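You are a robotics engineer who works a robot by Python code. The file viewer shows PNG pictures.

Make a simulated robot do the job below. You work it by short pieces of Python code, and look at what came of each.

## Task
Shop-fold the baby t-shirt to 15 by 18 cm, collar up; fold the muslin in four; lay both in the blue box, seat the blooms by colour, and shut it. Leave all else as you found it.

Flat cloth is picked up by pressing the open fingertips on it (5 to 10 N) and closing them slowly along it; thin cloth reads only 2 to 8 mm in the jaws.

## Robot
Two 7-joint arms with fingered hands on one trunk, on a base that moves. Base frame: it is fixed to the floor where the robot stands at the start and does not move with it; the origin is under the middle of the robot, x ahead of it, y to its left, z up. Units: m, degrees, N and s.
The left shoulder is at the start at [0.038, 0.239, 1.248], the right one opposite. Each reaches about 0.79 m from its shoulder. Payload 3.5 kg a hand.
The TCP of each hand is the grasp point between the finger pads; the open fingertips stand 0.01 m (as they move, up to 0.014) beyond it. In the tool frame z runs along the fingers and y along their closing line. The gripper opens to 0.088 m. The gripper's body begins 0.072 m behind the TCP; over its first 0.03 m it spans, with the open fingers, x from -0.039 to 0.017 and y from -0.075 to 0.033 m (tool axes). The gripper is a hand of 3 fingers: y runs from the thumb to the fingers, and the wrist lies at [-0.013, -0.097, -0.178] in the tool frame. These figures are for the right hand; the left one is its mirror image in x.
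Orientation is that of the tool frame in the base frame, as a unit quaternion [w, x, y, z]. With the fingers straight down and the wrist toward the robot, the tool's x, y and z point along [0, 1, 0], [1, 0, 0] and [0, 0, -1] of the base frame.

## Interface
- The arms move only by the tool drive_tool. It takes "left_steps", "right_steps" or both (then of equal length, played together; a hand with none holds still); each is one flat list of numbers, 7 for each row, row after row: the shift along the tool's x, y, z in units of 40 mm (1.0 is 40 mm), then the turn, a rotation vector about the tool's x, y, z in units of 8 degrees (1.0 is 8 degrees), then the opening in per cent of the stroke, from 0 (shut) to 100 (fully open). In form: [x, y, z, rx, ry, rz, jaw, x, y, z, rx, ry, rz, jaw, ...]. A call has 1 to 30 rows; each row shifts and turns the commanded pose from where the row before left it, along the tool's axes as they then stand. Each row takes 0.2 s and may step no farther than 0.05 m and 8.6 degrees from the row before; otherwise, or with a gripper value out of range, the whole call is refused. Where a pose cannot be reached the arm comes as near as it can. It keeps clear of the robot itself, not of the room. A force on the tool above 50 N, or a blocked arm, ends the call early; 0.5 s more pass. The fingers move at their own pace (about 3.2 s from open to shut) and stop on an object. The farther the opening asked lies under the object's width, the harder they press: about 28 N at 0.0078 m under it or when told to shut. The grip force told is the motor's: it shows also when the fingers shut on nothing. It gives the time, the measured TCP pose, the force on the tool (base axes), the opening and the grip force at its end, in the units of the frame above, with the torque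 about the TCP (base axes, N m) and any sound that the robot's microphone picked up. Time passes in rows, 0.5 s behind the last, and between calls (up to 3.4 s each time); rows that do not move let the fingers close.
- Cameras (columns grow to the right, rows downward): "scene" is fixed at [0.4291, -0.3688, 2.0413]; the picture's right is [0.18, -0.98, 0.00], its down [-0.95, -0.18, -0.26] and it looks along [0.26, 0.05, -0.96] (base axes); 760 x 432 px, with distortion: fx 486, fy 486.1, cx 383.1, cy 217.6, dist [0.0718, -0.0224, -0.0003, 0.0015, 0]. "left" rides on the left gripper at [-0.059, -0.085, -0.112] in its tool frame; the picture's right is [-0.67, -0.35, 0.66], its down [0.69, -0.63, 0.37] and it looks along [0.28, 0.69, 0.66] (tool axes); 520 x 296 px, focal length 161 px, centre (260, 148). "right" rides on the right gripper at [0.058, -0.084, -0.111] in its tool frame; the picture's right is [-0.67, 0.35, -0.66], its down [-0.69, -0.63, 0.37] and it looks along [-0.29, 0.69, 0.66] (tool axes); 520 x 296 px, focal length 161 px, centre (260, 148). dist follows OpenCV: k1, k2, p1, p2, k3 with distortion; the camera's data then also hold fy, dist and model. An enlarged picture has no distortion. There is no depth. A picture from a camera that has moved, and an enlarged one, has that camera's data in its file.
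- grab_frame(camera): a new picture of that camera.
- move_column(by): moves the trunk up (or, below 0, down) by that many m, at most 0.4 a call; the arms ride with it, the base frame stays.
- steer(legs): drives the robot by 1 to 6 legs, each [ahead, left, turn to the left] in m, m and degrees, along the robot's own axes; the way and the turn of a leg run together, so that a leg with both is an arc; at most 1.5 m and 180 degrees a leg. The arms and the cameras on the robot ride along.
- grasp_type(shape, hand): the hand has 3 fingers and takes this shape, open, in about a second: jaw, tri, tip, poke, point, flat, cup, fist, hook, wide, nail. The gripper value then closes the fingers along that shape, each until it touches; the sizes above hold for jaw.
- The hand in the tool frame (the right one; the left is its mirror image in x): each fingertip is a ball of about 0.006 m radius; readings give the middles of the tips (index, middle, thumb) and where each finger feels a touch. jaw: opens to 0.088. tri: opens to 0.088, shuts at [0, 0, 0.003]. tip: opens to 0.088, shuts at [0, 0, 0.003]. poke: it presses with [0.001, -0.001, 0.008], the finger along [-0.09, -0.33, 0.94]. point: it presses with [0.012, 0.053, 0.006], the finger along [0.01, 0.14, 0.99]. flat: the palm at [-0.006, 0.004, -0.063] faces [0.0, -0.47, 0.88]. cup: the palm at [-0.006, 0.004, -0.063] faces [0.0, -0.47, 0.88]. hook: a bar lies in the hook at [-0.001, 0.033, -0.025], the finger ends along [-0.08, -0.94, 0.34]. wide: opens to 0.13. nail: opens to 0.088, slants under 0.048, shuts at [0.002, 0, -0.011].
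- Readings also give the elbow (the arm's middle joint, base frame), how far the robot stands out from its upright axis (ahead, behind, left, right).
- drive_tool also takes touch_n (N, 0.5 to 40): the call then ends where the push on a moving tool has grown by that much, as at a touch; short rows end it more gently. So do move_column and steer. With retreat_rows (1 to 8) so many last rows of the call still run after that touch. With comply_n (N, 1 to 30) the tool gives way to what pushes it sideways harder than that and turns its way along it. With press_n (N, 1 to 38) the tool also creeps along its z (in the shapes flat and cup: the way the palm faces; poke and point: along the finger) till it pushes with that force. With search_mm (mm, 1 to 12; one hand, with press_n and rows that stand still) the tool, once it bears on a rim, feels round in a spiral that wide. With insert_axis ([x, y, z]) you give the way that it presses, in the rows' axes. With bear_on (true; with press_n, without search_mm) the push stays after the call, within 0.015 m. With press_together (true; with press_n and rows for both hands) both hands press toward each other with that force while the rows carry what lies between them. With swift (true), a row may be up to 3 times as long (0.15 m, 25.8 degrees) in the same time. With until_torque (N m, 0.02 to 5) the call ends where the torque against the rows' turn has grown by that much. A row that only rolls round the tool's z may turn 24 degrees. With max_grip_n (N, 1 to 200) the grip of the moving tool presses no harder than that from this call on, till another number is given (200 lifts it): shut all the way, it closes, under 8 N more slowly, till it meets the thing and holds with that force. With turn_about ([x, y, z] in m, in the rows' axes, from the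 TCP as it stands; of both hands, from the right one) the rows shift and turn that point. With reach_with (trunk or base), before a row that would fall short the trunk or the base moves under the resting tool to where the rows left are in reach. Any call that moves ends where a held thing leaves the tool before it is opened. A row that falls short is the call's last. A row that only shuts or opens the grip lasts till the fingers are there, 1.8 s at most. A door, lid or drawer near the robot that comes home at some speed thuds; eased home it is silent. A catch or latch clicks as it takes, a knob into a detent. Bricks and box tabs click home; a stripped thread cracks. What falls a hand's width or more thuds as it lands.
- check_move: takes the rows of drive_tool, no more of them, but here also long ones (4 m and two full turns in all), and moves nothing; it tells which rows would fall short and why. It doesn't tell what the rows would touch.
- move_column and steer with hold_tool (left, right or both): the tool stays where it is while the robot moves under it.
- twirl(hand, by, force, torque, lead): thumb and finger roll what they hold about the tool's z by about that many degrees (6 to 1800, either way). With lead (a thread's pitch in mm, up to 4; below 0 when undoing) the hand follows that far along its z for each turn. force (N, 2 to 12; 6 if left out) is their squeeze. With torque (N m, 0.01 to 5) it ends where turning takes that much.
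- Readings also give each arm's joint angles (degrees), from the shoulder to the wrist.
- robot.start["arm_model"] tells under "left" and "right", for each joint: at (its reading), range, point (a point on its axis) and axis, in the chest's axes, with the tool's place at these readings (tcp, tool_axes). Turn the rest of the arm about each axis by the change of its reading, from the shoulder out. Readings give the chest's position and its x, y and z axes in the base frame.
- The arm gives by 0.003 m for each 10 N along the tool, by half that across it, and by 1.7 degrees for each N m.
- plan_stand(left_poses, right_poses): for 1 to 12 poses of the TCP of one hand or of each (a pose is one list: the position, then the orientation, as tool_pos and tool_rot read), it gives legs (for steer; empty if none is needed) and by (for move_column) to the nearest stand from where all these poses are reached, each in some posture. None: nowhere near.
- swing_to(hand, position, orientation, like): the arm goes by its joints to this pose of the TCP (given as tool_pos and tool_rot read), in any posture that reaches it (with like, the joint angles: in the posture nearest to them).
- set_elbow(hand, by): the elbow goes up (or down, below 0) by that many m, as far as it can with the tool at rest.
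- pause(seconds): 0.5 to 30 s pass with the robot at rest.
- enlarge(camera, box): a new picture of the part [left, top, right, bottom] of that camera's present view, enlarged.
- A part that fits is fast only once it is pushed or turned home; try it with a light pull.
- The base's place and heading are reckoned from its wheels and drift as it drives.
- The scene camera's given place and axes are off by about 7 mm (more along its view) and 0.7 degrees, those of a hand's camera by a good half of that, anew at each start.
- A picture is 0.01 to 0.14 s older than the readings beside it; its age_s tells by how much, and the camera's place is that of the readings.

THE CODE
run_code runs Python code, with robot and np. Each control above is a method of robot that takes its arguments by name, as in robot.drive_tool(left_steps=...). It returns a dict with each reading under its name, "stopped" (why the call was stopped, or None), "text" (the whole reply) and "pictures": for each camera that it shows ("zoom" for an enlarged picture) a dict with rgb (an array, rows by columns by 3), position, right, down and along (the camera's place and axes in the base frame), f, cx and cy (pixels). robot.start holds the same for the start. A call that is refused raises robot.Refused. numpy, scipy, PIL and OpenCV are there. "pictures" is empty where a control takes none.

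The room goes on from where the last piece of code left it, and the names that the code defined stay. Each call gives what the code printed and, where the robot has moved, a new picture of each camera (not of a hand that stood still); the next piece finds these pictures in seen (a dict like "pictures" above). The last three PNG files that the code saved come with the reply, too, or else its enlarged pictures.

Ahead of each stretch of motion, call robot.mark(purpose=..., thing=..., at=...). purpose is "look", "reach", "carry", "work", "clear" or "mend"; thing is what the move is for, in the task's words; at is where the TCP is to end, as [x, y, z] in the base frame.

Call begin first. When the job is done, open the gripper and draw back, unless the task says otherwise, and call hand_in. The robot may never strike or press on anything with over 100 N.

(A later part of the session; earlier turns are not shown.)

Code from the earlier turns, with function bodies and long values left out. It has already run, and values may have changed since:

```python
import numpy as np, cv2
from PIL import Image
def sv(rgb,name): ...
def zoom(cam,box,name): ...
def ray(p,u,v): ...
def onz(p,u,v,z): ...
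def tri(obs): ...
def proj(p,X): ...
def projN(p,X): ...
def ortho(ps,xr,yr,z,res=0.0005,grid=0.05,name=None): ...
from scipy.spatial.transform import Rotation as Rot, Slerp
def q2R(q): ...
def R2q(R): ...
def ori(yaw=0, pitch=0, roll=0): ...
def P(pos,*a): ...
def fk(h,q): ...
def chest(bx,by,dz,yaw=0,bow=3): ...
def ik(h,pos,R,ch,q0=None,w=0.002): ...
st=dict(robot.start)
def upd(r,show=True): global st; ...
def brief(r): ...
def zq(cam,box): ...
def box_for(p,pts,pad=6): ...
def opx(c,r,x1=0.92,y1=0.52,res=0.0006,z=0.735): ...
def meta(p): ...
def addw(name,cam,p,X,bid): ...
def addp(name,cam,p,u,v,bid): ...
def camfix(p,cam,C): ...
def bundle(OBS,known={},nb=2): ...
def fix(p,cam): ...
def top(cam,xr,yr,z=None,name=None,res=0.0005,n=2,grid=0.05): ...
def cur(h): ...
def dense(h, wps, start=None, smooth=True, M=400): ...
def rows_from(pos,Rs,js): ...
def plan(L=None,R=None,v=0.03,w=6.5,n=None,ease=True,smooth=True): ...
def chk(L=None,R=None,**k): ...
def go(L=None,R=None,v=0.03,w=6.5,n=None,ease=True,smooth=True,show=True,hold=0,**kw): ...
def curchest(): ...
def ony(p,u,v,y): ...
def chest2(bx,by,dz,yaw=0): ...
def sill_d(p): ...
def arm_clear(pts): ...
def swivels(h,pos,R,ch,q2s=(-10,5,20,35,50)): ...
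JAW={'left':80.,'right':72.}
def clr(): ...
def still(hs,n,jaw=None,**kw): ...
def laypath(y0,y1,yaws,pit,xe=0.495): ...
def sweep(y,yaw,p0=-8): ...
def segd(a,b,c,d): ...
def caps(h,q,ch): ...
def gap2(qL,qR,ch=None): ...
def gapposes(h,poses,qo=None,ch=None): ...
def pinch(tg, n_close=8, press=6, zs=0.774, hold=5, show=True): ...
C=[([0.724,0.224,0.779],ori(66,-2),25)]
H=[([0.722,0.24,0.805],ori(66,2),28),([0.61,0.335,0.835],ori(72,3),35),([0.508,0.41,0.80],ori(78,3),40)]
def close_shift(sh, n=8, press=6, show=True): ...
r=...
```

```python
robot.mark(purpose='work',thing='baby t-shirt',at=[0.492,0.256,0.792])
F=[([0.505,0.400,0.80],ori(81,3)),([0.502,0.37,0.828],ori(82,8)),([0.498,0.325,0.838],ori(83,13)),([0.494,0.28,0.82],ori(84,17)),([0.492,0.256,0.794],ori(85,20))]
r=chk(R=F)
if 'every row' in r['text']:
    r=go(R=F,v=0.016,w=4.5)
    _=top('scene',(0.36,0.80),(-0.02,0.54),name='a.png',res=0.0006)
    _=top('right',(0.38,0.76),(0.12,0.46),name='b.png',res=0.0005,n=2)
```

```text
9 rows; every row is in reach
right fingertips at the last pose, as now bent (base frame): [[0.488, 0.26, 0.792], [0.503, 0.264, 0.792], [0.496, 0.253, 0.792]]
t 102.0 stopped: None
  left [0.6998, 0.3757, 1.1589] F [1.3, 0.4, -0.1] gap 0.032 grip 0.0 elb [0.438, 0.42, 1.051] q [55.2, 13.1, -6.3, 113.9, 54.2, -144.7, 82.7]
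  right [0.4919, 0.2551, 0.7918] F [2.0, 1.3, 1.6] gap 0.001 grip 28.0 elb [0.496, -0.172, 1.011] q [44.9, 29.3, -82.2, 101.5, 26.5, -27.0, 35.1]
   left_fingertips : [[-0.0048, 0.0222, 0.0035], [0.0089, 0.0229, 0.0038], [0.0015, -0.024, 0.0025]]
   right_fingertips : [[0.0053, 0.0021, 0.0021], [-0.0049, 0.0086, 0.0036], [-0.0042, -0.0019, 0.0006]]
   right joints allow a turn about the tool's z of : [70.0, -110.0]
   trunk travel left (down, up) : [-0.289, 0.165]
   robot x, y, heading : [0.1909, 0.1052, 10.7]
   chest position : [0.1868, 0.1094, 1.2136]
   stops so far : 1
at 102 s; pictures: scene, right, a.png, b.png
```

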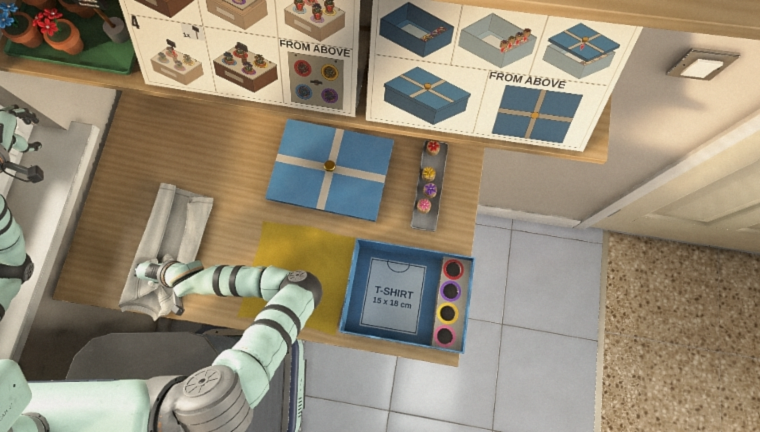

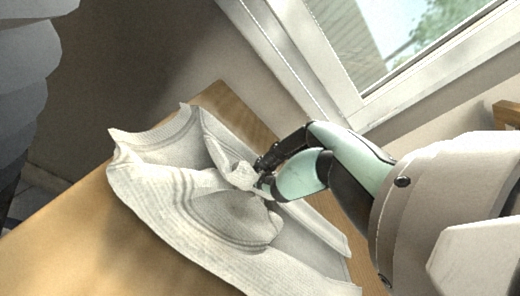

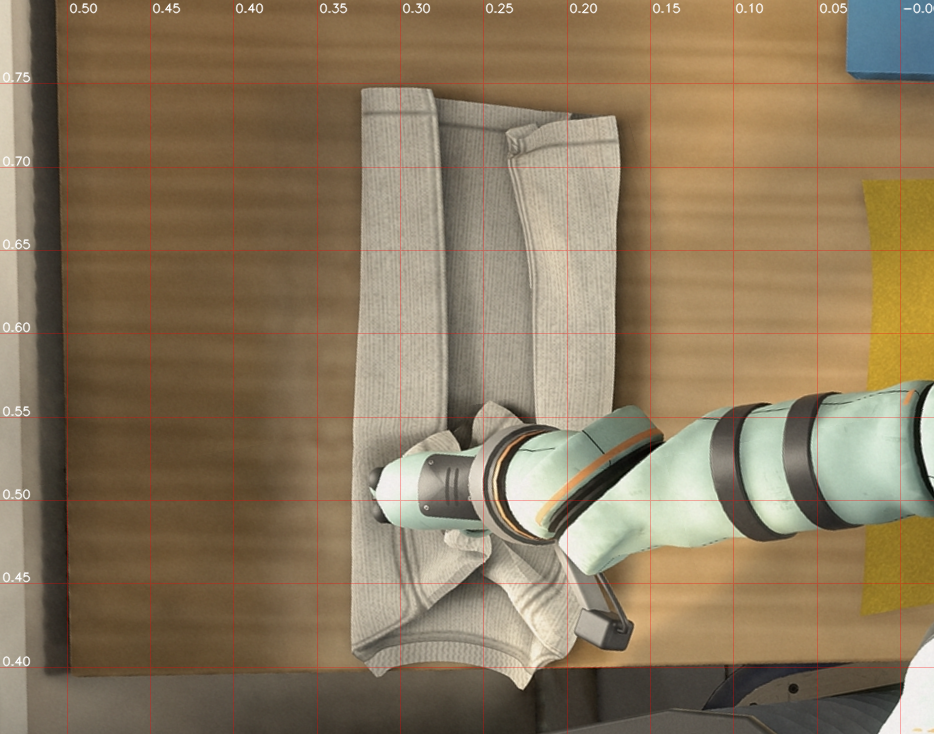

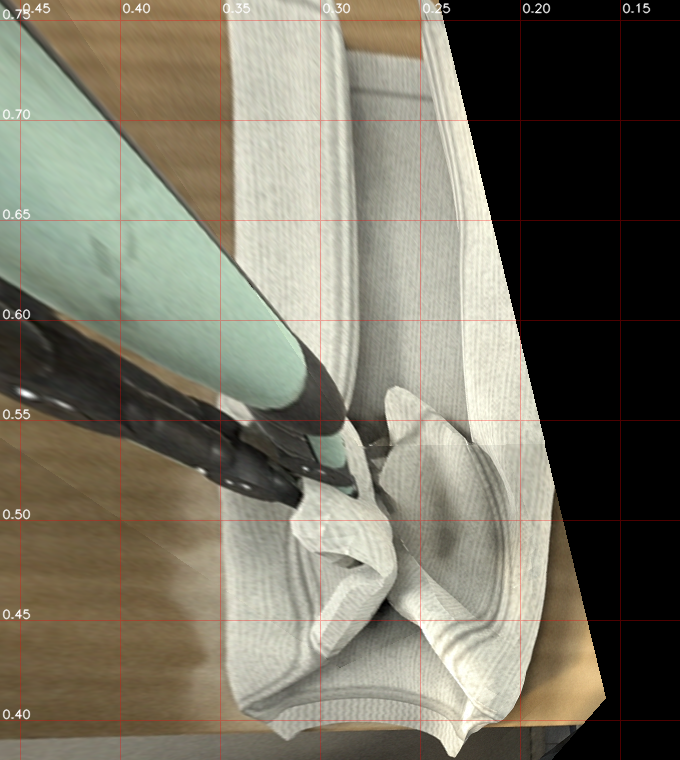

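```python
robot.mark(purpose='clear',thing='baby t-shirt',at=[0.492,0.257,0.79])
r=go(R=[([0.492,0.257,0.789],ori(85,14),0),([0.492,0.257,0.789],ori(85,8),35,0.05)],n=8,ease=False,smooth=False)
_=top('right',(0.38,0.62),(0.15,0.42),name='b.png',res=0.0004,n=2,z=0.775)
za=zoom('right',[130,90,330,250],'a.png'); Image.open('a.png').resize((1040,592),Image.BICUBIC).save('a.png')
```

```text
t 104.1 stopped: None
  left [0.6998, 0.376, 1.1589] F [0.8, 0.7, -0.1] gap 0.032 grip 0.1 elb [0.438, 0.42, 1.051] q [55.2, 13.1, -6.3, 114.0, 54.2, -144.8, 82.7]
  right [0.4923, 0.2575, 0.7895] F [3.4, -1.6, -2.3] gap 0.0273 grip 0.2 elb [0.526, -0.137, 1.039] q [54.5, 25.9, -87.3, 100.9, 38.5, -39.7, 40.6]
   left_fingertips : [[-0.0048, 0.0222, 0.0035], [0.0089, 0.0229, 0.0038], [0.0015, -0.024, 0.0025]]
   right_fingertips : [[0.0048, 0.0219, 0.0042], [-0.0087, 0.0208, 0.003], [0.0005, -0.0222, 0.0025]]
   right joints allow a turn about the tool's z of : [80.0, -70.0]
   trunk travel left (down, up) : [-0.289, 0.165]
   robot x, y, heading : [0.1909, 0.1052, 10.7]
   chest position : [0.1868, 0.1097, 1.2136]
   stops so far : 1
(296, 520, 3)
at 104 s; pictures: scene, right, b.png, a.png
```

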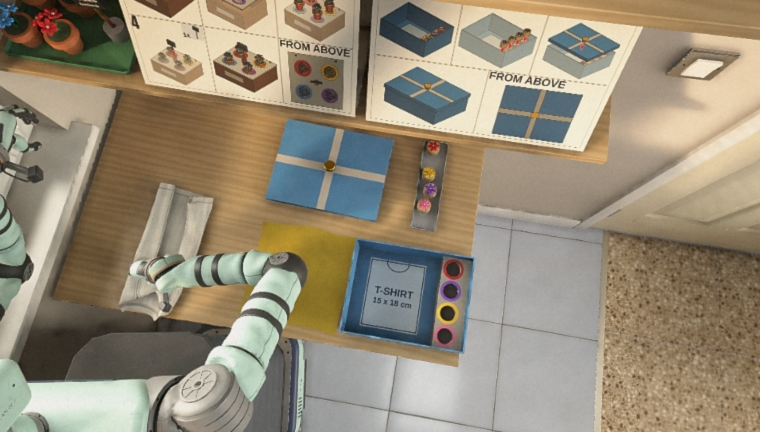

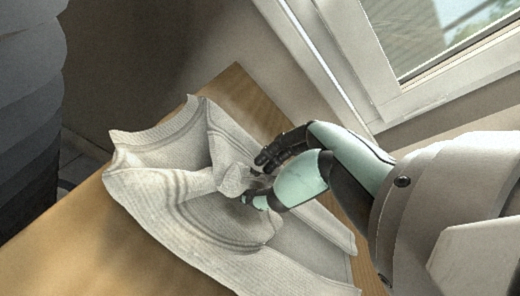

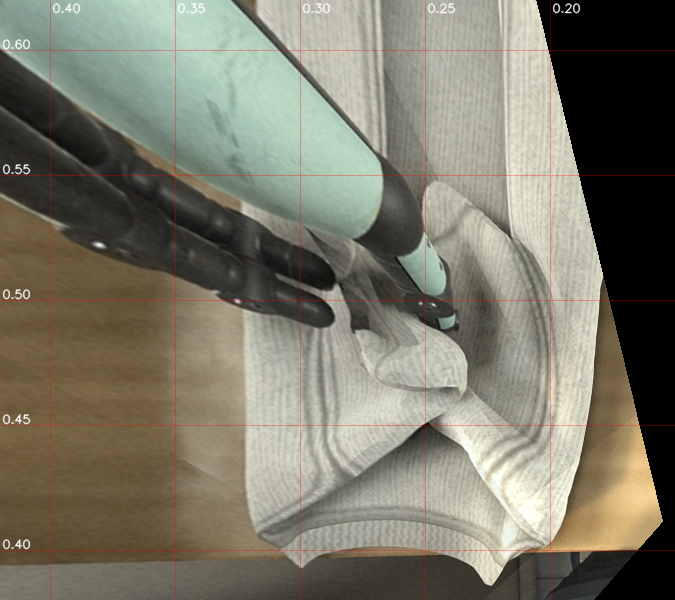

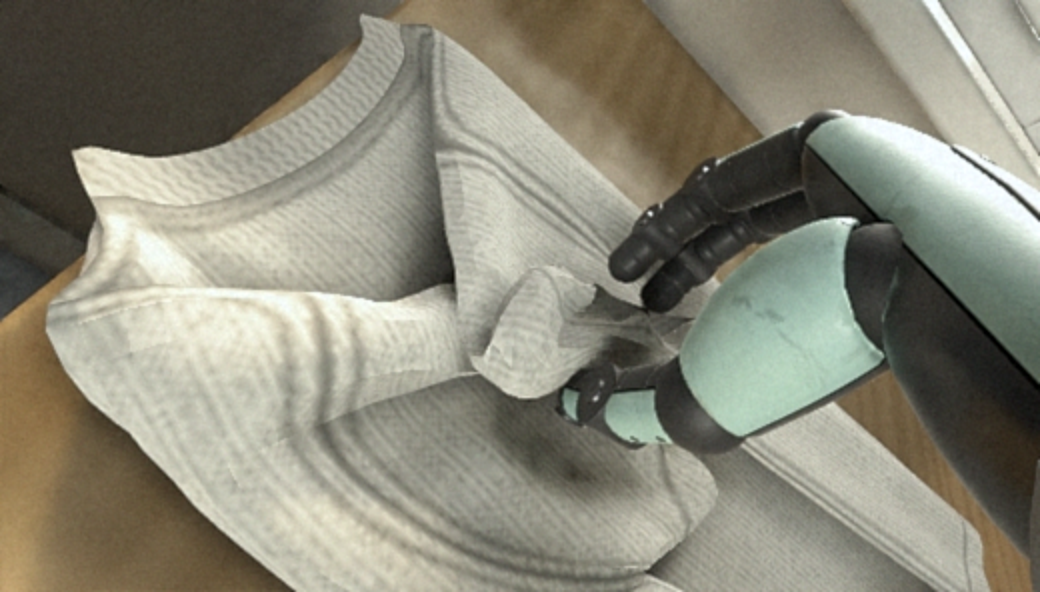

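```python
robot.mark(purpose='work',thing='baby t-shirt',at=[0.485,0.195,0.792])
C=[([0.488,0.24,0.787],ori(84,-3),35),([0.485,0.195,0.791],ori(82,-8),35)]
H=[([0.485,0.17,0.825],ori(72,-6),33),([0.50,0.12,0.86],ori(50,-3),30)]
r=chk(R=C+H)
if 'every row' in r['text']:
    r=go(R=C,v=0.012,show=False); print(r['stopped'])
    robot.mark(purpose='clear',thing='baby t-shirt',at=[0.50,0.12,0.86])
    r=go(R=H,v=0.025)
    _=top('scene',(0.36,0.80),(0.08,0.42),name='a.png',res=0.0005,z=0.765)
    za=zoom('right',[90,0,330,200],'b.png'); Image.open('b.png').resize((1040,592),Image.BICUBIC).save('b.png')
```

```text
11 rows; every row is in reach
right fingertips at the last pose, as now bent (base frame): [[0.51, 0.139, 0.855], [0.521, 0.13, 0.856], [0.486, 0.103, 0.858]]
None
t 108.1 stopped: None
  left [0.6998, 0.3752, 1.159] F [0.9, 0.7, 0.8] gap 0.032 grip 0.1 elb [0.438, 0.419, 1.051] q [55.3, 13.0, -6.3, 113.9, 54.3, -144.8, 82.7]
  right [0.4997, 0.1197, 0.8605] F [1.8, 1.4, 0.6] gap 0.0257 grip 0.1 elb [0.523, -0.232, 1.074] q [52.2, 45.0, -81.8, 132.9, 45.2, -84.9, 89.5]
   left_fingertips : [[-0.0048, 0.0222, 0.0035], [0.0089, 0.0229, 0.0038], [0.0015, -0.024, 0.0025]]
   right_fingertips : [[0.0055, 0.0193, 0.0032], [-0.0092, 0.0202, 0.0035], [-0.0003, -0.0197, 0.0032]]
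   right joints allow a turn about the tool's z of : [80.0, -50.0]
   trunk travel left (down, up) : [-0.289, 0.165]
   robot x, y, heading : [0.1909, 0.1052, 10.7]
   chest position : [0.1868, 0.1089, 1.2131]
   stops so far : 1
(296, 520, 3)
at 108 s; pictures: scene, right, a.png, b.png
```

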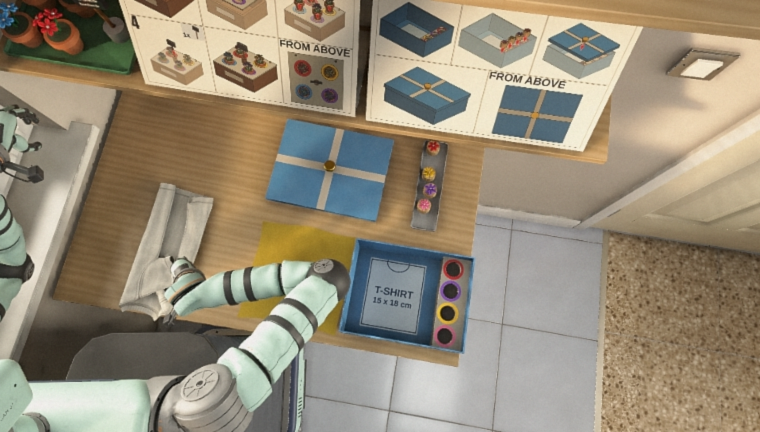

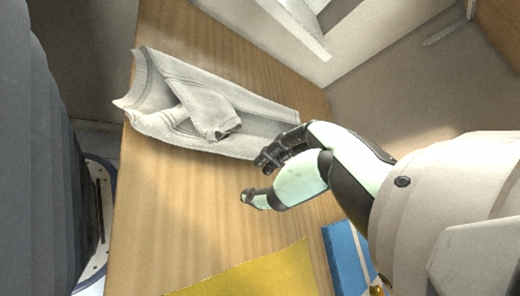

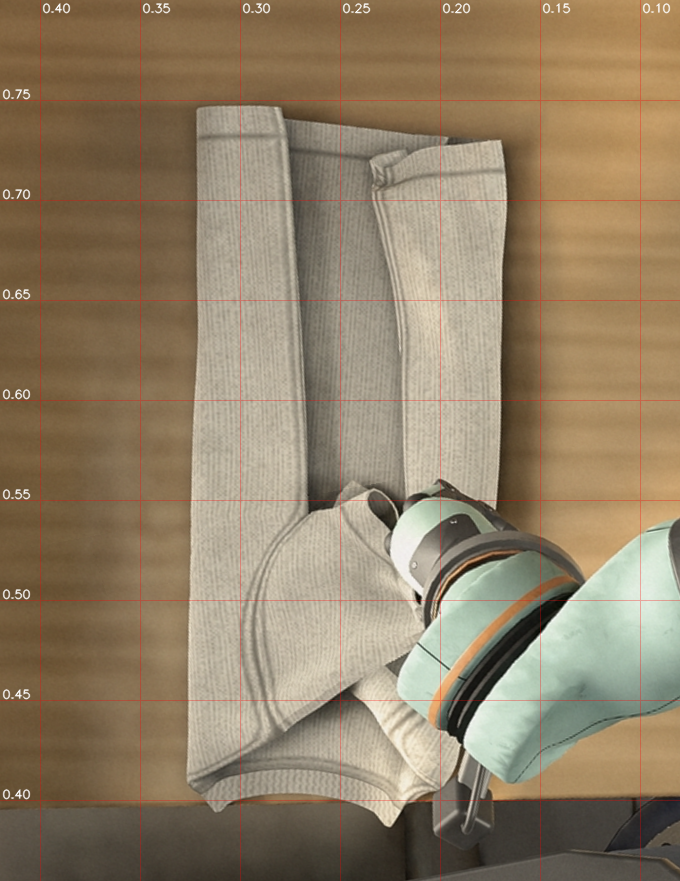

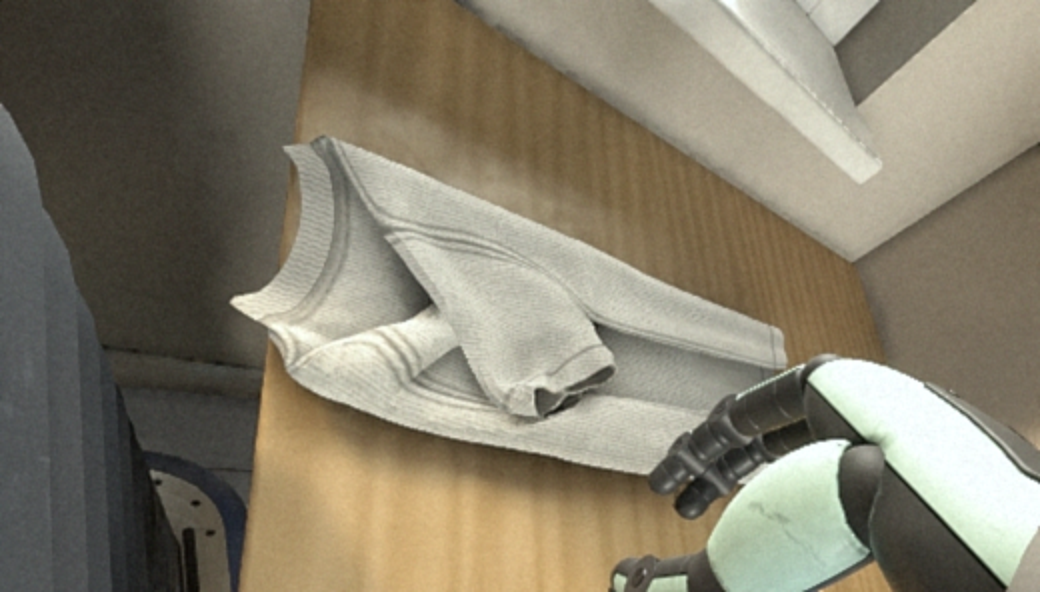

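```python
def tilt(R,deg): return Rot.from_euler('y',deg,degrees=True)*R   # deg>0: hand leans away from the robot (fingers point back)
print(tilt(ori(0),20).as_matrix()[:,2])
for stand in [(0.10,0.105,-0.03,10.7),(0.10,0.105,0.01,10.7),(0.10,0.07,-0.05,10.7),(0.115,0.07,-0.07,14),(0.19,0.105,0.01,10.7)]:
    ch=chest2(*stand); print(stand)
    for pos,Rr in (([0.416,0.32,0.77],ori(-25)),([0.57,0.305,0.88],tilt(ori(-25),10)),([0.725,0.30,0.80],tilt(ori(-25),20))):
        print('  L',pos[0],[(int(q[1]),int(q[3]),np.round(pts[3],2).tolist(),np.round(arm_clear(pts),2).tolist()) for q,pts in swivels('left',pos,Rr,ch,(5,20,35,50))])
    o=[]
    for pos,Rr in (([0.412,0.203,0.77],ori(30)),([0.72,0.183,0.80],tilt(ori(30),20)),([0.72,0.183,0.80],tilt(ori(30),10))):
        q,e,er,pts=ik('right',pos,Rr,ch,q0=st['right_joint angles']); o.append('%.3f/%d'%(e,q[3]))
    print('  R',o)
```

```text
[-0.342   0.     -0.9397]
(0.1, 0.105, -0.03, 10.7)
  L 0.416 [(5, 115, [0.05, 0.36, 0.91], [0.11, 0.24]), (20, 115, [0.05, 0.44, 0.92], [0.05, 0.17]), (34, 116, [0.08, 0.51, 0.96], [0.07, 0.1]), (49, 116, [0.14, 0.57, 1.01], [0.09, 0.04])]
  L 0.57 [(5, 93, [0.26, 0.38, 0.96], [0.11, 0.23]), (19, 93, [0.26, 0.45, 0.98], [0.1, 0.16]), (34, 94, [0.28, 0.51, 1.03], [0.15, 0.1]), (49, 95, [0.33, 0.55, 1.17], [0.22, 0.06])]
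  L 0.725 []
  R ['0.000/105', '0.011/11', '0.000/28']
(0.1, 0.105, 0.01, 10.7)
  L 0.416 [(5, 105, [0.05, 0.36, 0.95], [0.11, 0.24]), (20, 105, [0.05, 0.44, 0.97], [0.09, 0.17]), (34, 106, [0.08, 0.51, 1.0], [0.09, 0.1]), (49, 107, [0.16, 0.57, 1.06], [0.1, 0.04])]
  L 0.57 [(5, 85, [0.24, 0.38, 1.0], [0.14, 0.23]), (19, 86, [0.25, 0.45, 1.02], [0.14, 0.16]), (34, 86, [0.28, 0.51, 1.08], [0.19, 0.1])]
  L 0.725 []
  R ['0.000/95', '0.029/11', '0.015/11']
(0.1, 0.07, -0.05, 10.7)
  L 0.416 [(5, 119, [0.05, 0.33, 0.89], [0.11, 0.24]), (19, 119, [0.05, 0.41, 0.91], [0.07, 0.2]), (34, 119, [0.07, 0.48, 0.94], [0.05, 0.13]), (49, 119, [0.1, 0.54, 0.98], [0.08, 0.07])]
  L 0.57 [(5, 96, [0.26, 0.35, 0.94], [0.13, 0.25]), (19, 96, [0.26, 0.42, 0.96], [0.09, 0.19]), (34, 96, [0.27, 0.48, 1.0], [0.12, 0.13]), (49, 97, [0.29, 0.53, 1.08], [0.19, 0.08])]
  L 0.725 []
  R ['0.000/103', '0.013/11', '0.000/25']
(0.115, 0.07, -0.07, 14)
  L 0.416 [(5, 123, [0.06, 0.33, 0.87], [0.11, 0.24]), (19, 123, [0.05, 0.4, 0.88], [0.06, 0.21]), (34, 123, [0.07, 0.47, 0.92], [0.03, 0.14]), (49, 124, [0.1, 0.54, 0.96], [0.07, 0.07])]
  L 0.57 [(4, 99, [0.27, 0.36, 0.92], [0.11, 0.25]), (19, 100, [0.27, 0.43, 0.94], [0.07, 0.18]), (34, 100, [0.28, 0.49, 0.99], [0.1, 0.12]), (49, 101, [0.3, 0.54, 1.08], [0.19, 0.07])]
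  L 0.725 []
  R ['0.000/110', '0.000/38', '0.000/54']
(0.19, 0.105, 0.01, 10.7)
  L 0.416 [(5, 117, [0.05, 0.34, 0.97], [0.11, 0.24]), (20, 117, [0.05, 0.42, 0.98], [0.11, 0.19]), (35, 118, [0.08, 0.49, 1.0], [0.1, 0.12]), (49, 118, [0.14, 0.56, 1.04], [0.1, 0.05])]
  L 0.57 [(5, 107, [0.25, 0.38, 0.96], [0.12, 0.23]), (19, 108, [0.26, 0.45, 0.98], [0.1, 0.16]), (34, 108, [0.28, 0.52, 1.03], [0.14, 0.09]), (49, 109, [0.33, 0.57, 1.11], [0.2, 0.04])]
  L 0.725 [(4, 24, [0.44, 0.37, 1.1], [0.16, 0.24])]
  R ['0.000/102', '0.000/44', '0.000/57']
at 108 s; pictures: none, as the robot has not moved
```

```python
def legs_to(x,y,hd=None):
    bx,by,h=st['robot x, y, heading']; d=Rot.from_euler('z',-h,degrees=True).apply([x-bx,y-by,0])
    return [[float(d[0]),float(d[1]),0. if hd is None else float(hd-h)]]
robot.mark(purpose='reach',thing='baby t-shirt',at=[0.418,0.318,0.772])
r=upd(robot.steer(legs=legs_to(0.10,0.09)),show=False); print(r['stopped'],r['robot x, y, heading'])
r=upd(robot.move_column(by=0.035)); clr()
L=[([0.50,0.335,0.93],ori(-10,5),32),([0.418,0.318,0.805],ori(-18,0),30)]
Rw=[([0.412,0.17,0.85],ori(40,0),30),([0.415,0.203,0.805],ori(33,0),30)]
ch=curchest(); qL=ik('left',[0.418,0.318,0.772],ori(-18),ch,q0=st['left_joint angles'])[0]; qR=ik('right',[0.415,0.203,0.772],ori(33),ch,q0=st['right_joint angles'])[0]; print('gap',gap2(qL,qR))
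r=chk(L=L+[([0.418,0.318,0.77],)],R=Rw+[([0.415,0.203,0.77],)])
```

```text
None [0.0973, 0.0975, 10.6]
t 110.9 stopped: None
  left [0.6095, 0.3585, 1.1933] F [0.4, 1.3, 1.6] gap 0.0321 grip 0.0 elb [0.3341, 0.267, 1.083] q [55.9, -15.2, 14.9, 112.0, 14.4, -125.5, 40.3]
  right [0.4085, 0.1043, 0.8943] F [-1.1, -1.5, -1.0] gap 0.0257 grip 0.0 elb [0.363, -0.255, 1.044] q [33.2, 39.0, -63.9, 130.6, 47.6, -92.1, 73.2]
   left_fingertips : [[-0.0048, 0.0222, 0.0035], [0.0089, 0.0229, 0.0038], [0.0015, -0.024, 0.0025]]
   right_fingertips : [[0.0055, 0.0193, 0.0032], [-0.0092, 0.0202, 0.0035], [-0.0003, -0.0197, 0.0032]]
   trunk travel left (down, up) : [-0.324, 0.131]
   robot x, y, heading : [0.0975, 0.0976, 10.6]
   chest position : [0.0869, 0.0917, 1.2488]
   stops so far : 1
  left arm clearance sill/window [0.282 0.289]
gap 0.035039120328274116
20 rows; every row is in reach
left fingertips at the last pose, as now bent (base frame): [[0.435, 0.306, 0.768], [0.44, 0.32, 0.767], [0.393, 0.326, 0.768]]
right fingertips at the last pose, as now bent (base frame): [[0.427, 0.218, 0.768], [0.435, 0.206, 0.768], [0.397, 0.192, 0.768]]
at 111 s; pictures: scene, right, left
```

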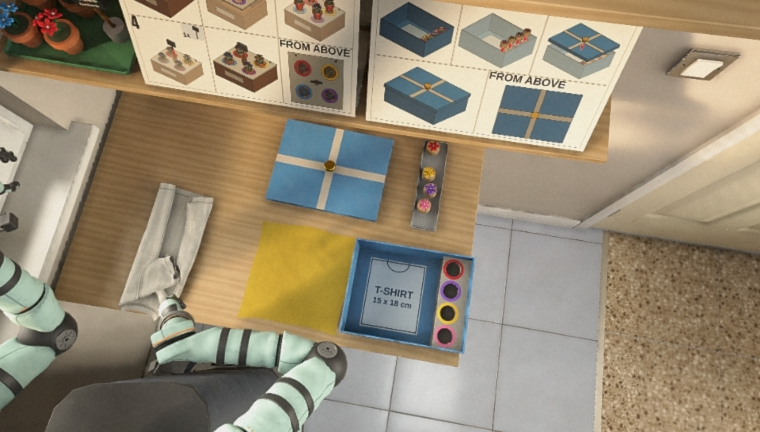

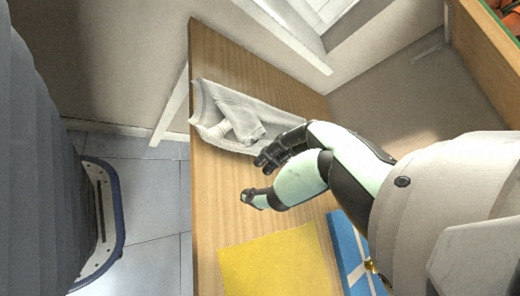

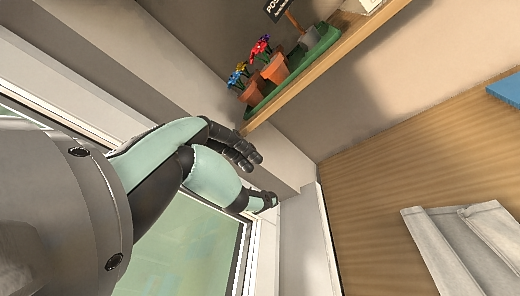

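```python
r=go(L=L,R=Rw,v=0.032); clr(); print(gap2(st['left_joint angles'],st['right_joint angles']))
_=top('left',(0.36,0.56),(0.15,0.40),name='a.png',res=0.0003,n=2,z=0.765)
_=top('right',(0.36,0.56),(0.15,0.40),name='b.png',res=0.0003,n=2,z=0.765)
```

```text
t 115.4 stopped: None
  left [0.4158, 0.3183, 0.8064] F [0.6, 0.2, -0.4] gap 0.0257 grip 0.0 elb [0.052, 0.442, 0.966] q [-3.5, 23.3, -23.3, 115.4, 39.1, -73.5, 21.4]
  right [0.4141, 0.2032, 0.8061] F [1.0, 1.0, 0.1] gap 0.0257 grip 0.0 elb [0.324, -0.147, 0.986] q [29.0, 15.2, -69.4, 102.2, 24.2, -89.4, 86.1]
   left_fingertips : [[-0.0048, 0.0188, 0.0035], [0.0086, 0.0188, 0.002], [-0.0012, -0.0199, 0.0028]]
   right_fingertips : [[0.0055, 0.0193, 0.0032], [-0.0092, 0.0202, 0.0035], [-0.0003, -0.0197, 0.0032]]
   left joints allow a turn about the tool's z of : [280.0, -50.0]
   right joints allow a turn about the tool's z of : [40.0, -70.0]
   trunk travel left (down, up) : [-0.324, 0.131]
   robot x, y, heading : [0.0975, 0.0975, 10.6]
   chest position : [0.0851, 0.0931, 1.2489]
   stops so far : 1
  left arm clearance sill/window [0.084 0.167]
0.034266607595167066
at 115 s; pictures: scene, right, left, a.png, b.png
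```

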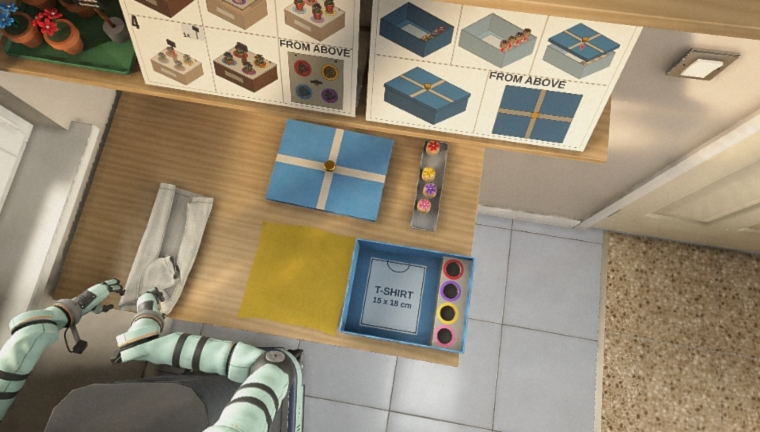

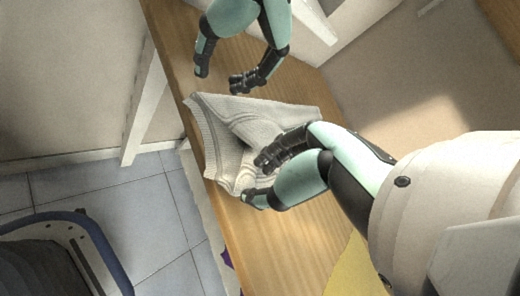

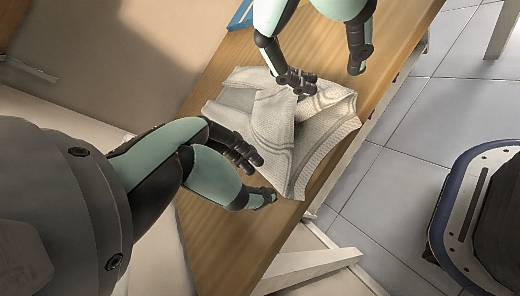

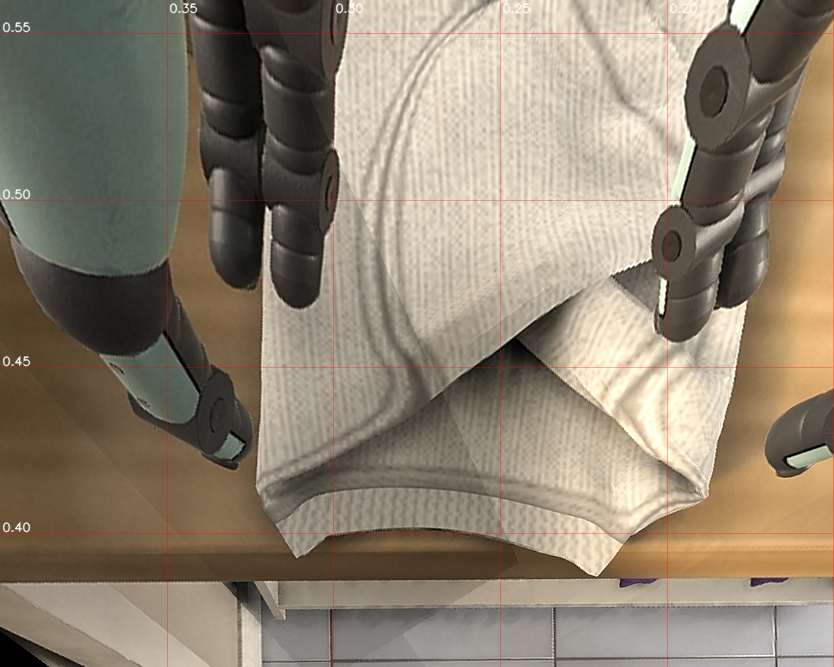

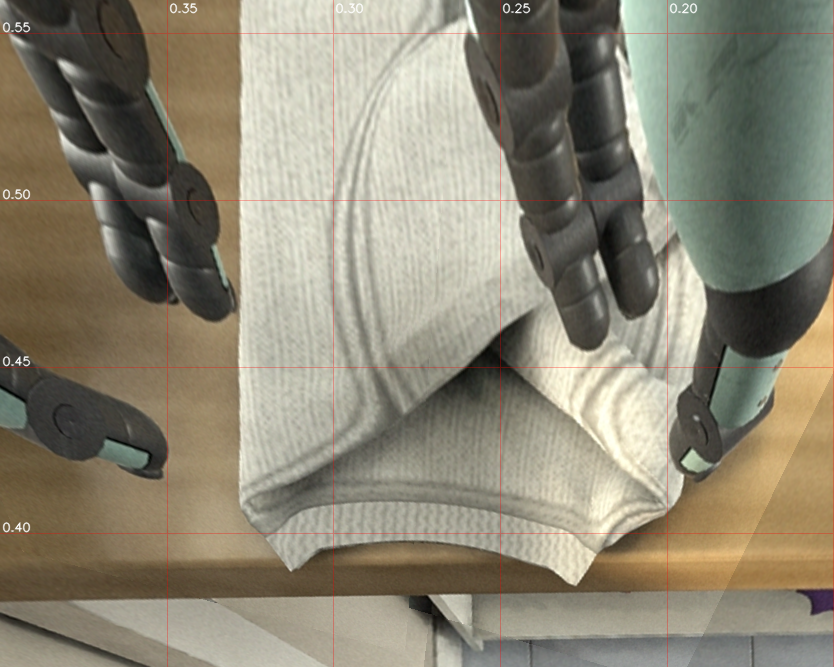

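```python
r=go(L=[([0.417,0.317,0.776],ori(-18,0),30)],R=[([0.416,0.198,0.776],ori(33,0),30)],v=0.014,show=False); print(r['stopped']); clr()
if not r['stopped']:
    r=still(['left','right'],5,press_n=7,show=False); print(st['left_tool_pos'],st['left_contact_force'],st['right_tool_pos'],st['right_contact_force'],r['stopped'])
    r=close_shift({'left':0.004,'right':0.004},press=7)
    za=zoom('left',[200,70,400,240],'a.png'); Image.open('a.png').resize((1040,592),Image.BICUBIC).save('a.png')
    za=zoom('right',[140,70,340,240],'b.png'); Image.open('b.png').resize((1040,592),Image.BICUBIC).save('b.png')
    _=top('scene',(0.36,0.80),(0.08,0.42),name='c.png',res=0.0005,z=0.765)
```

```text
None
  left arm clearance sill/window [0.084 0.169]
[0.4168, 0.3162, 0.7722] [1.7, 0.4, 5.8] [0.4151, 0.1978, 0.7735] [2.7, 2.1, 6.5] None
t 121.3 stopped: None
  left [0.4197, 0.3158, 0.771] F [1.0, 1.4, 9.4] gap 0.0049 grip 28.0 elb [0.056, 0.437, 0.964] q [-2.9, 22.5, -25.2, 107.8, 35.5, -65.1, 17.4]
  right [0.4173, 0.2007, 0.7719] F [0.4, 0.9, 6.6] gap 0.0069 grip 27.8 elb [0.322, -0.148, 0.985] q [28.6, 15.3, -71.6, 95.8, 19.2, -80.8, 85.5]
   left_fingertips : [[-0.0059, 0.0082, 0.0017], [0.0077, 0.0022, -0.0011], [0.0004, -0.0008, 0.0006]]
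   right_fingertips : [[0.0046, 0.0079, 0.002], [-0.0088, 0.0071, 0.0013], [0.0001, -0.0029, 0.0001]]
   left joints allow a turn about the tool's z of : [320.0, -40.0]
   right joints allow a turn about the tool's z of : [40.0, -70.0]
   trunk travel left (down, up) : [-0.324, 0.131]
   robot x, y, heading : [0.0975, 0.0976, 10.6]
   chest position : [0.0833, 0.0927, 1.249]
   stops so far : 1
(296, 520, 3)
(296, 520, 3)
at 121 s; pictures: scene, right, left, a.png, b.png, c.png
```

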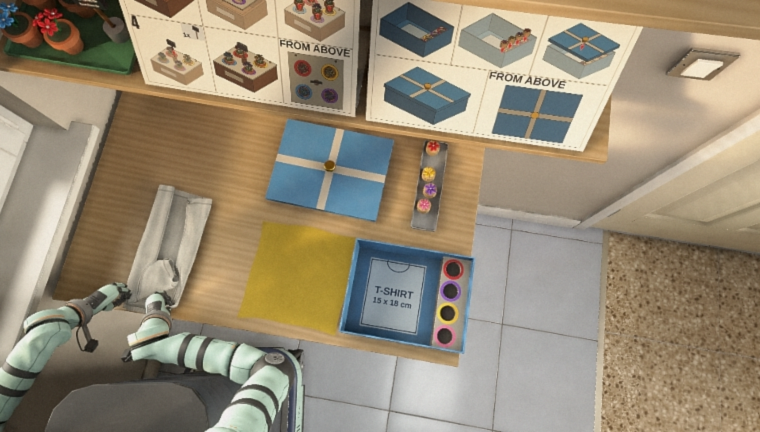

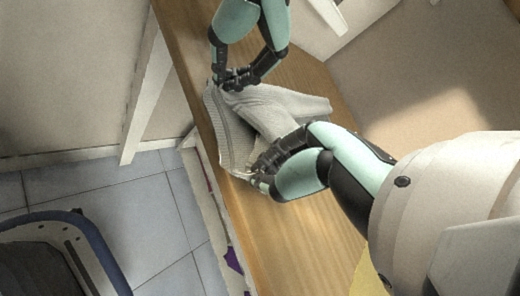

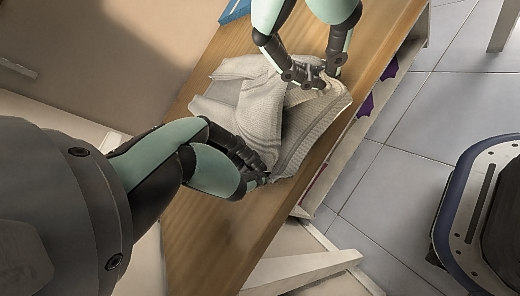

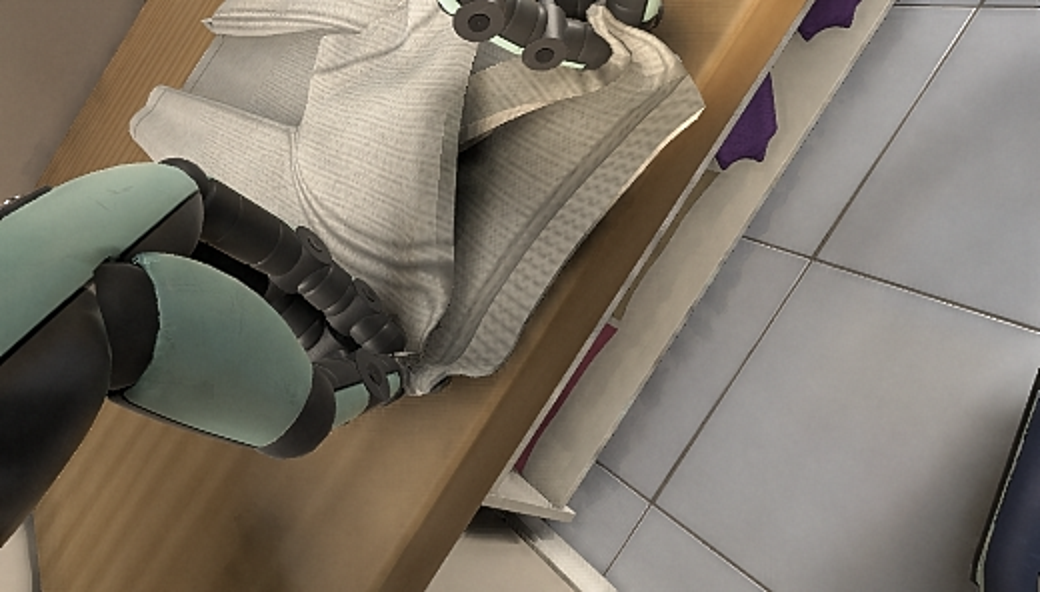

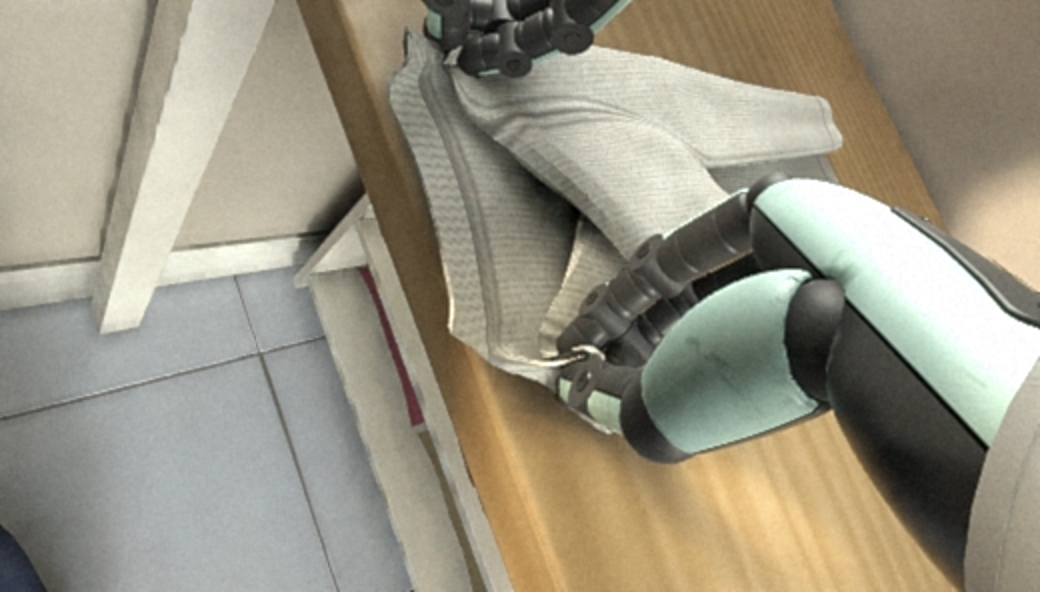

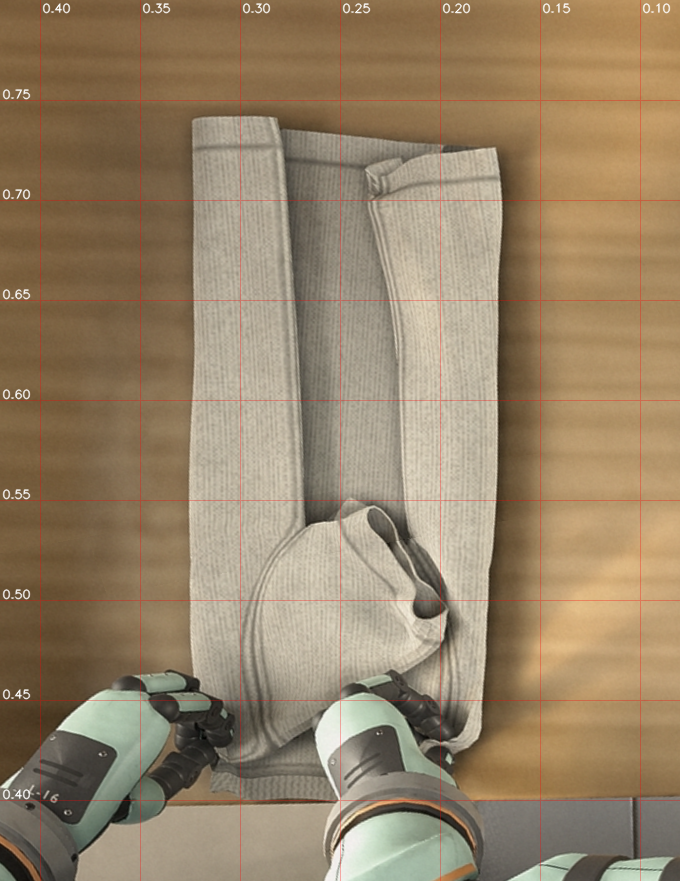

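```python
robot.mark(purpose='work',thing='baby t-shirt',at=[0.72,0.306,0.795])
oL,oR=ori(-18),ori(33)
L=[([0.432,0.315,0.81],tilt(oL,2)),([0.465,0.313,0.852],tilt(oL,6)),([0.505,0.311,0.872],tilt(oL,10))]
Rw=[([0.430,0.200,0.81],tilt(oR,2)),([0.462,0.198,0.852],tilt(oR,6)),([0.501,0.196,0.872],tilt(oR,10))]
r=chk(L=L,R=Rw)
if 'every row' in r['text']:
    r=go(L=L,R=Rw,v=0.018); clr()
    if not r['stopped']:
        r=upd(robot.steer(legs=legs_to(0.192,0.098))); clr()
        L2=[([0.655,0.308,0.858],tilt(oL,15)),([0.70,0.306,0.825],tilt(oL,18)),([0.719,0.305,0.797],tilt(oL,20))]
        R2=[([0.648,0.193,0.858],tilt(oR,15)),([0.692,0.191,0.825],tilt(oR,18)),([0.710,0.190,0.797],tilt(oR,20))]
        r=chk(L=L2,R=R2)
    _=top('scene',(0.36,0.80),(0.08,0.42),name='c.png',res=0.0005,z=0.765)
```

```text
6 rows; every row is in reach
left fingertips at the last pose, as now bent (base frame): [[0.511, 0.302, 0.865], [0.51, 0.317, 0.869], [0.505, 0.311, 0.869]]
right fingertips at the last pose, as now bent (base frame): [[0.506, 0.204, 0.867], [0.513, 0.191, 0.866], [0.5, 0.194, 0.87]]
t 123.6 stopped: stopped in row 10 (left hand): the held thing left the tool; the commanded pose is now the measured one
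  left [0.5003, 0.3109, 0.8661] F [-2.3, 0.7, -1.4] gap 0.0 grip 28.1 elb [0.177, 0.437, 0.979] q [18.5, 18.9, -20.1, 105.0, 57.2, -100.0, 34.1]
  right [0.4973, 0.195, 0.8669] F [0.5, 1.8, -0.6] gap 0.0027 grip 28.4 elb [0.379, -0.146, 1.024] q [39.2, 18.3, -55.1, 99.0, 50.4, -92.3, 75.7]
   left_fingertips : [[-0.0053, 0.0003, 0.0007], [0.0102, 0.0026, 0.0003], [0.0014, 0.0039, -0.0011]]
   right_fingertips : [[0.0062, 0.0078, 0.0027], [-0.0091, 0.0069, 0.0031], [-0.0001, -0.0017, 0.0019]]
   left joints allow a turn about the tool's z of : [270.0, -60.0]
   right joints allow a turn about the tool's z of : [60.0, -140.0]
   trunk travel left (down, up) : [-0.324, 0.13]
   robot x, y, heading : [0.0975, 0.0975, 10.6]
   chest position : [0.0871, 0.0931, 1.2489]
   stops so far : 1
   stopped in row 10 (left hand) : the held thing left the tool; the commanded pose is now the measured one
  left arm clearance sill/window [0.098 0.172]
at 124 s; pictures: scene, right, left, c.png
```

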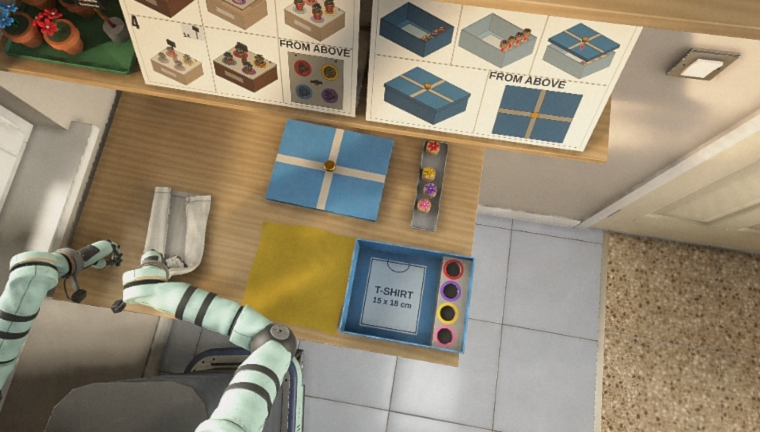

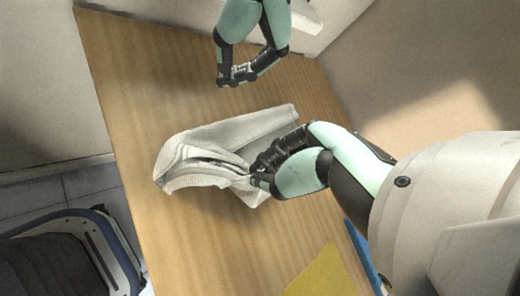

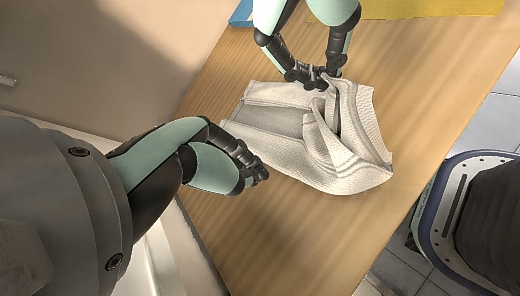

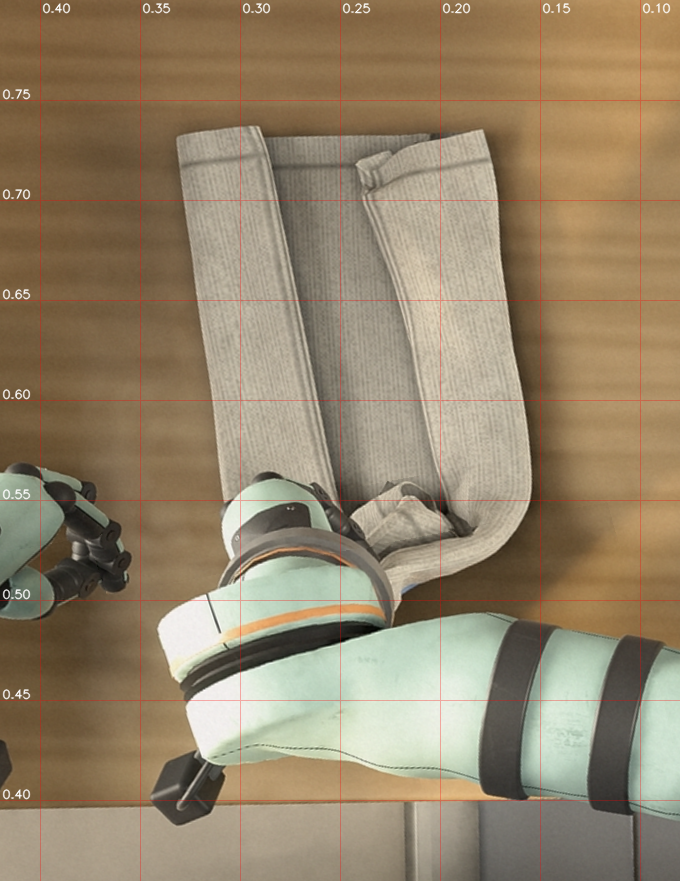

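```python
zL=zoom('left',[270,60,420,210],'a.png'); Image.open('a.png').resize((1040,592),Image.BICUBIC).save('a.png')
zR=zoom('right',[130,95,300,225],'b.png'); Image.open('b.png').resize((1040,592),Image.BICUBIC).save('b.png')
```

```text
(296, 520, 3)
(296, 520, 3)
at 124 s; pictures: a.png, b.png
```

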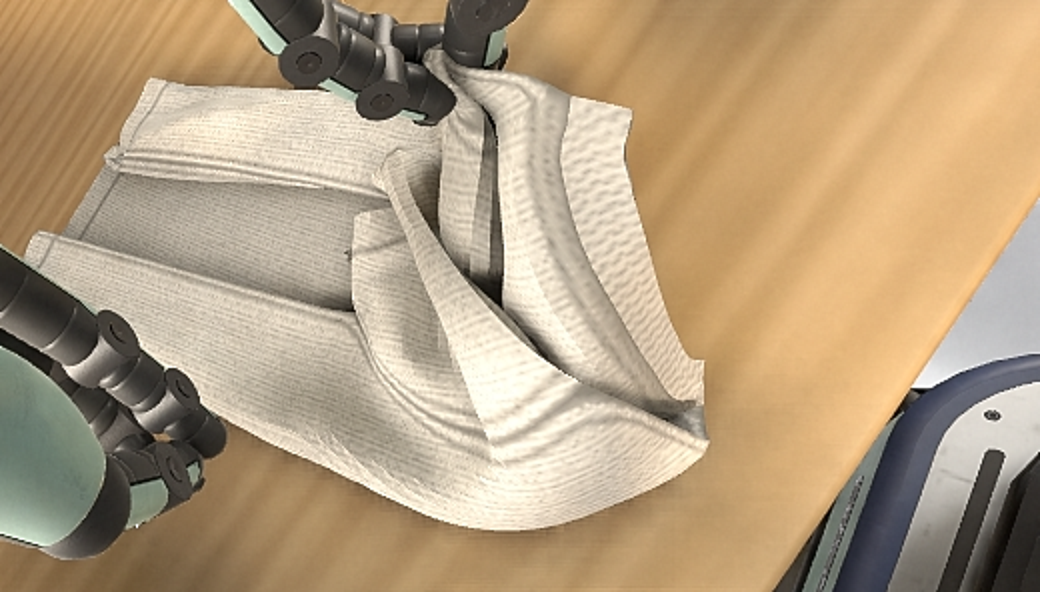

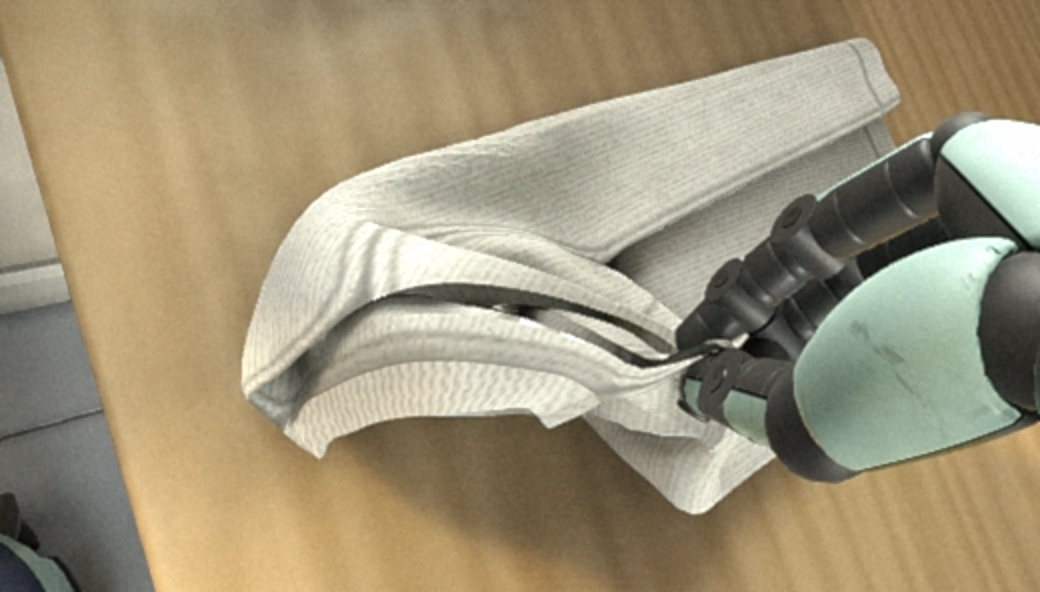

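```python
fL=fix(zL,'left'); fR=fix(zR,'right')
def t2(a,b): 
    x,e=tri([(fL,a[0]/2,a[1]/2),(fR,b[0]/2,b[1]/2)]); return np.round(x,4),e
print('corner L',t2((708,445),(245,393)))
print('neck pt L',t2((704,361),(321,458)))
print('neck pt R',t2((632,108),(550,428)))
print('shoulder seam L',t2((565,385),(385,295)))
print('armhole bend',t2((497,458),(365,222)))
print('armpit L',t2((355,312),(605,262)))
print('hem L',t2((28,262),(860,38)))
print('side bulge',t2((520,530),(320,200)))
```

```text
corner L (array([0.425, 0.235, 0.793]), [0.0014, 0.0014])
neck pt L (array([0.4358, 0.2152, 0.7903]), [0.0011, 0.0011])
neck pt R (array([0.4596, 0.2012, 0.871 ]), [0.0013, 0.0013])
shoulder seam L (array([0.4529, 0.2425, 0.823 ]), [0.0013, 0.0013])
armhole bend (array([0.458 , 0.2648, 0.8101]), [0.0024, 0.0024])
armpit L (array([0.5277, 0.2442, 0.7892]), [0.0015, 0.0015])
hem L (array([0.6375, 0.293 , 0.8373]), [0.0023, 0.0023])
side bulge (array([0.4495, 0.2772, 0.7976]), [0.0006, 0.0006])
at 124 s; pictures: none, as the robot has not moved
```

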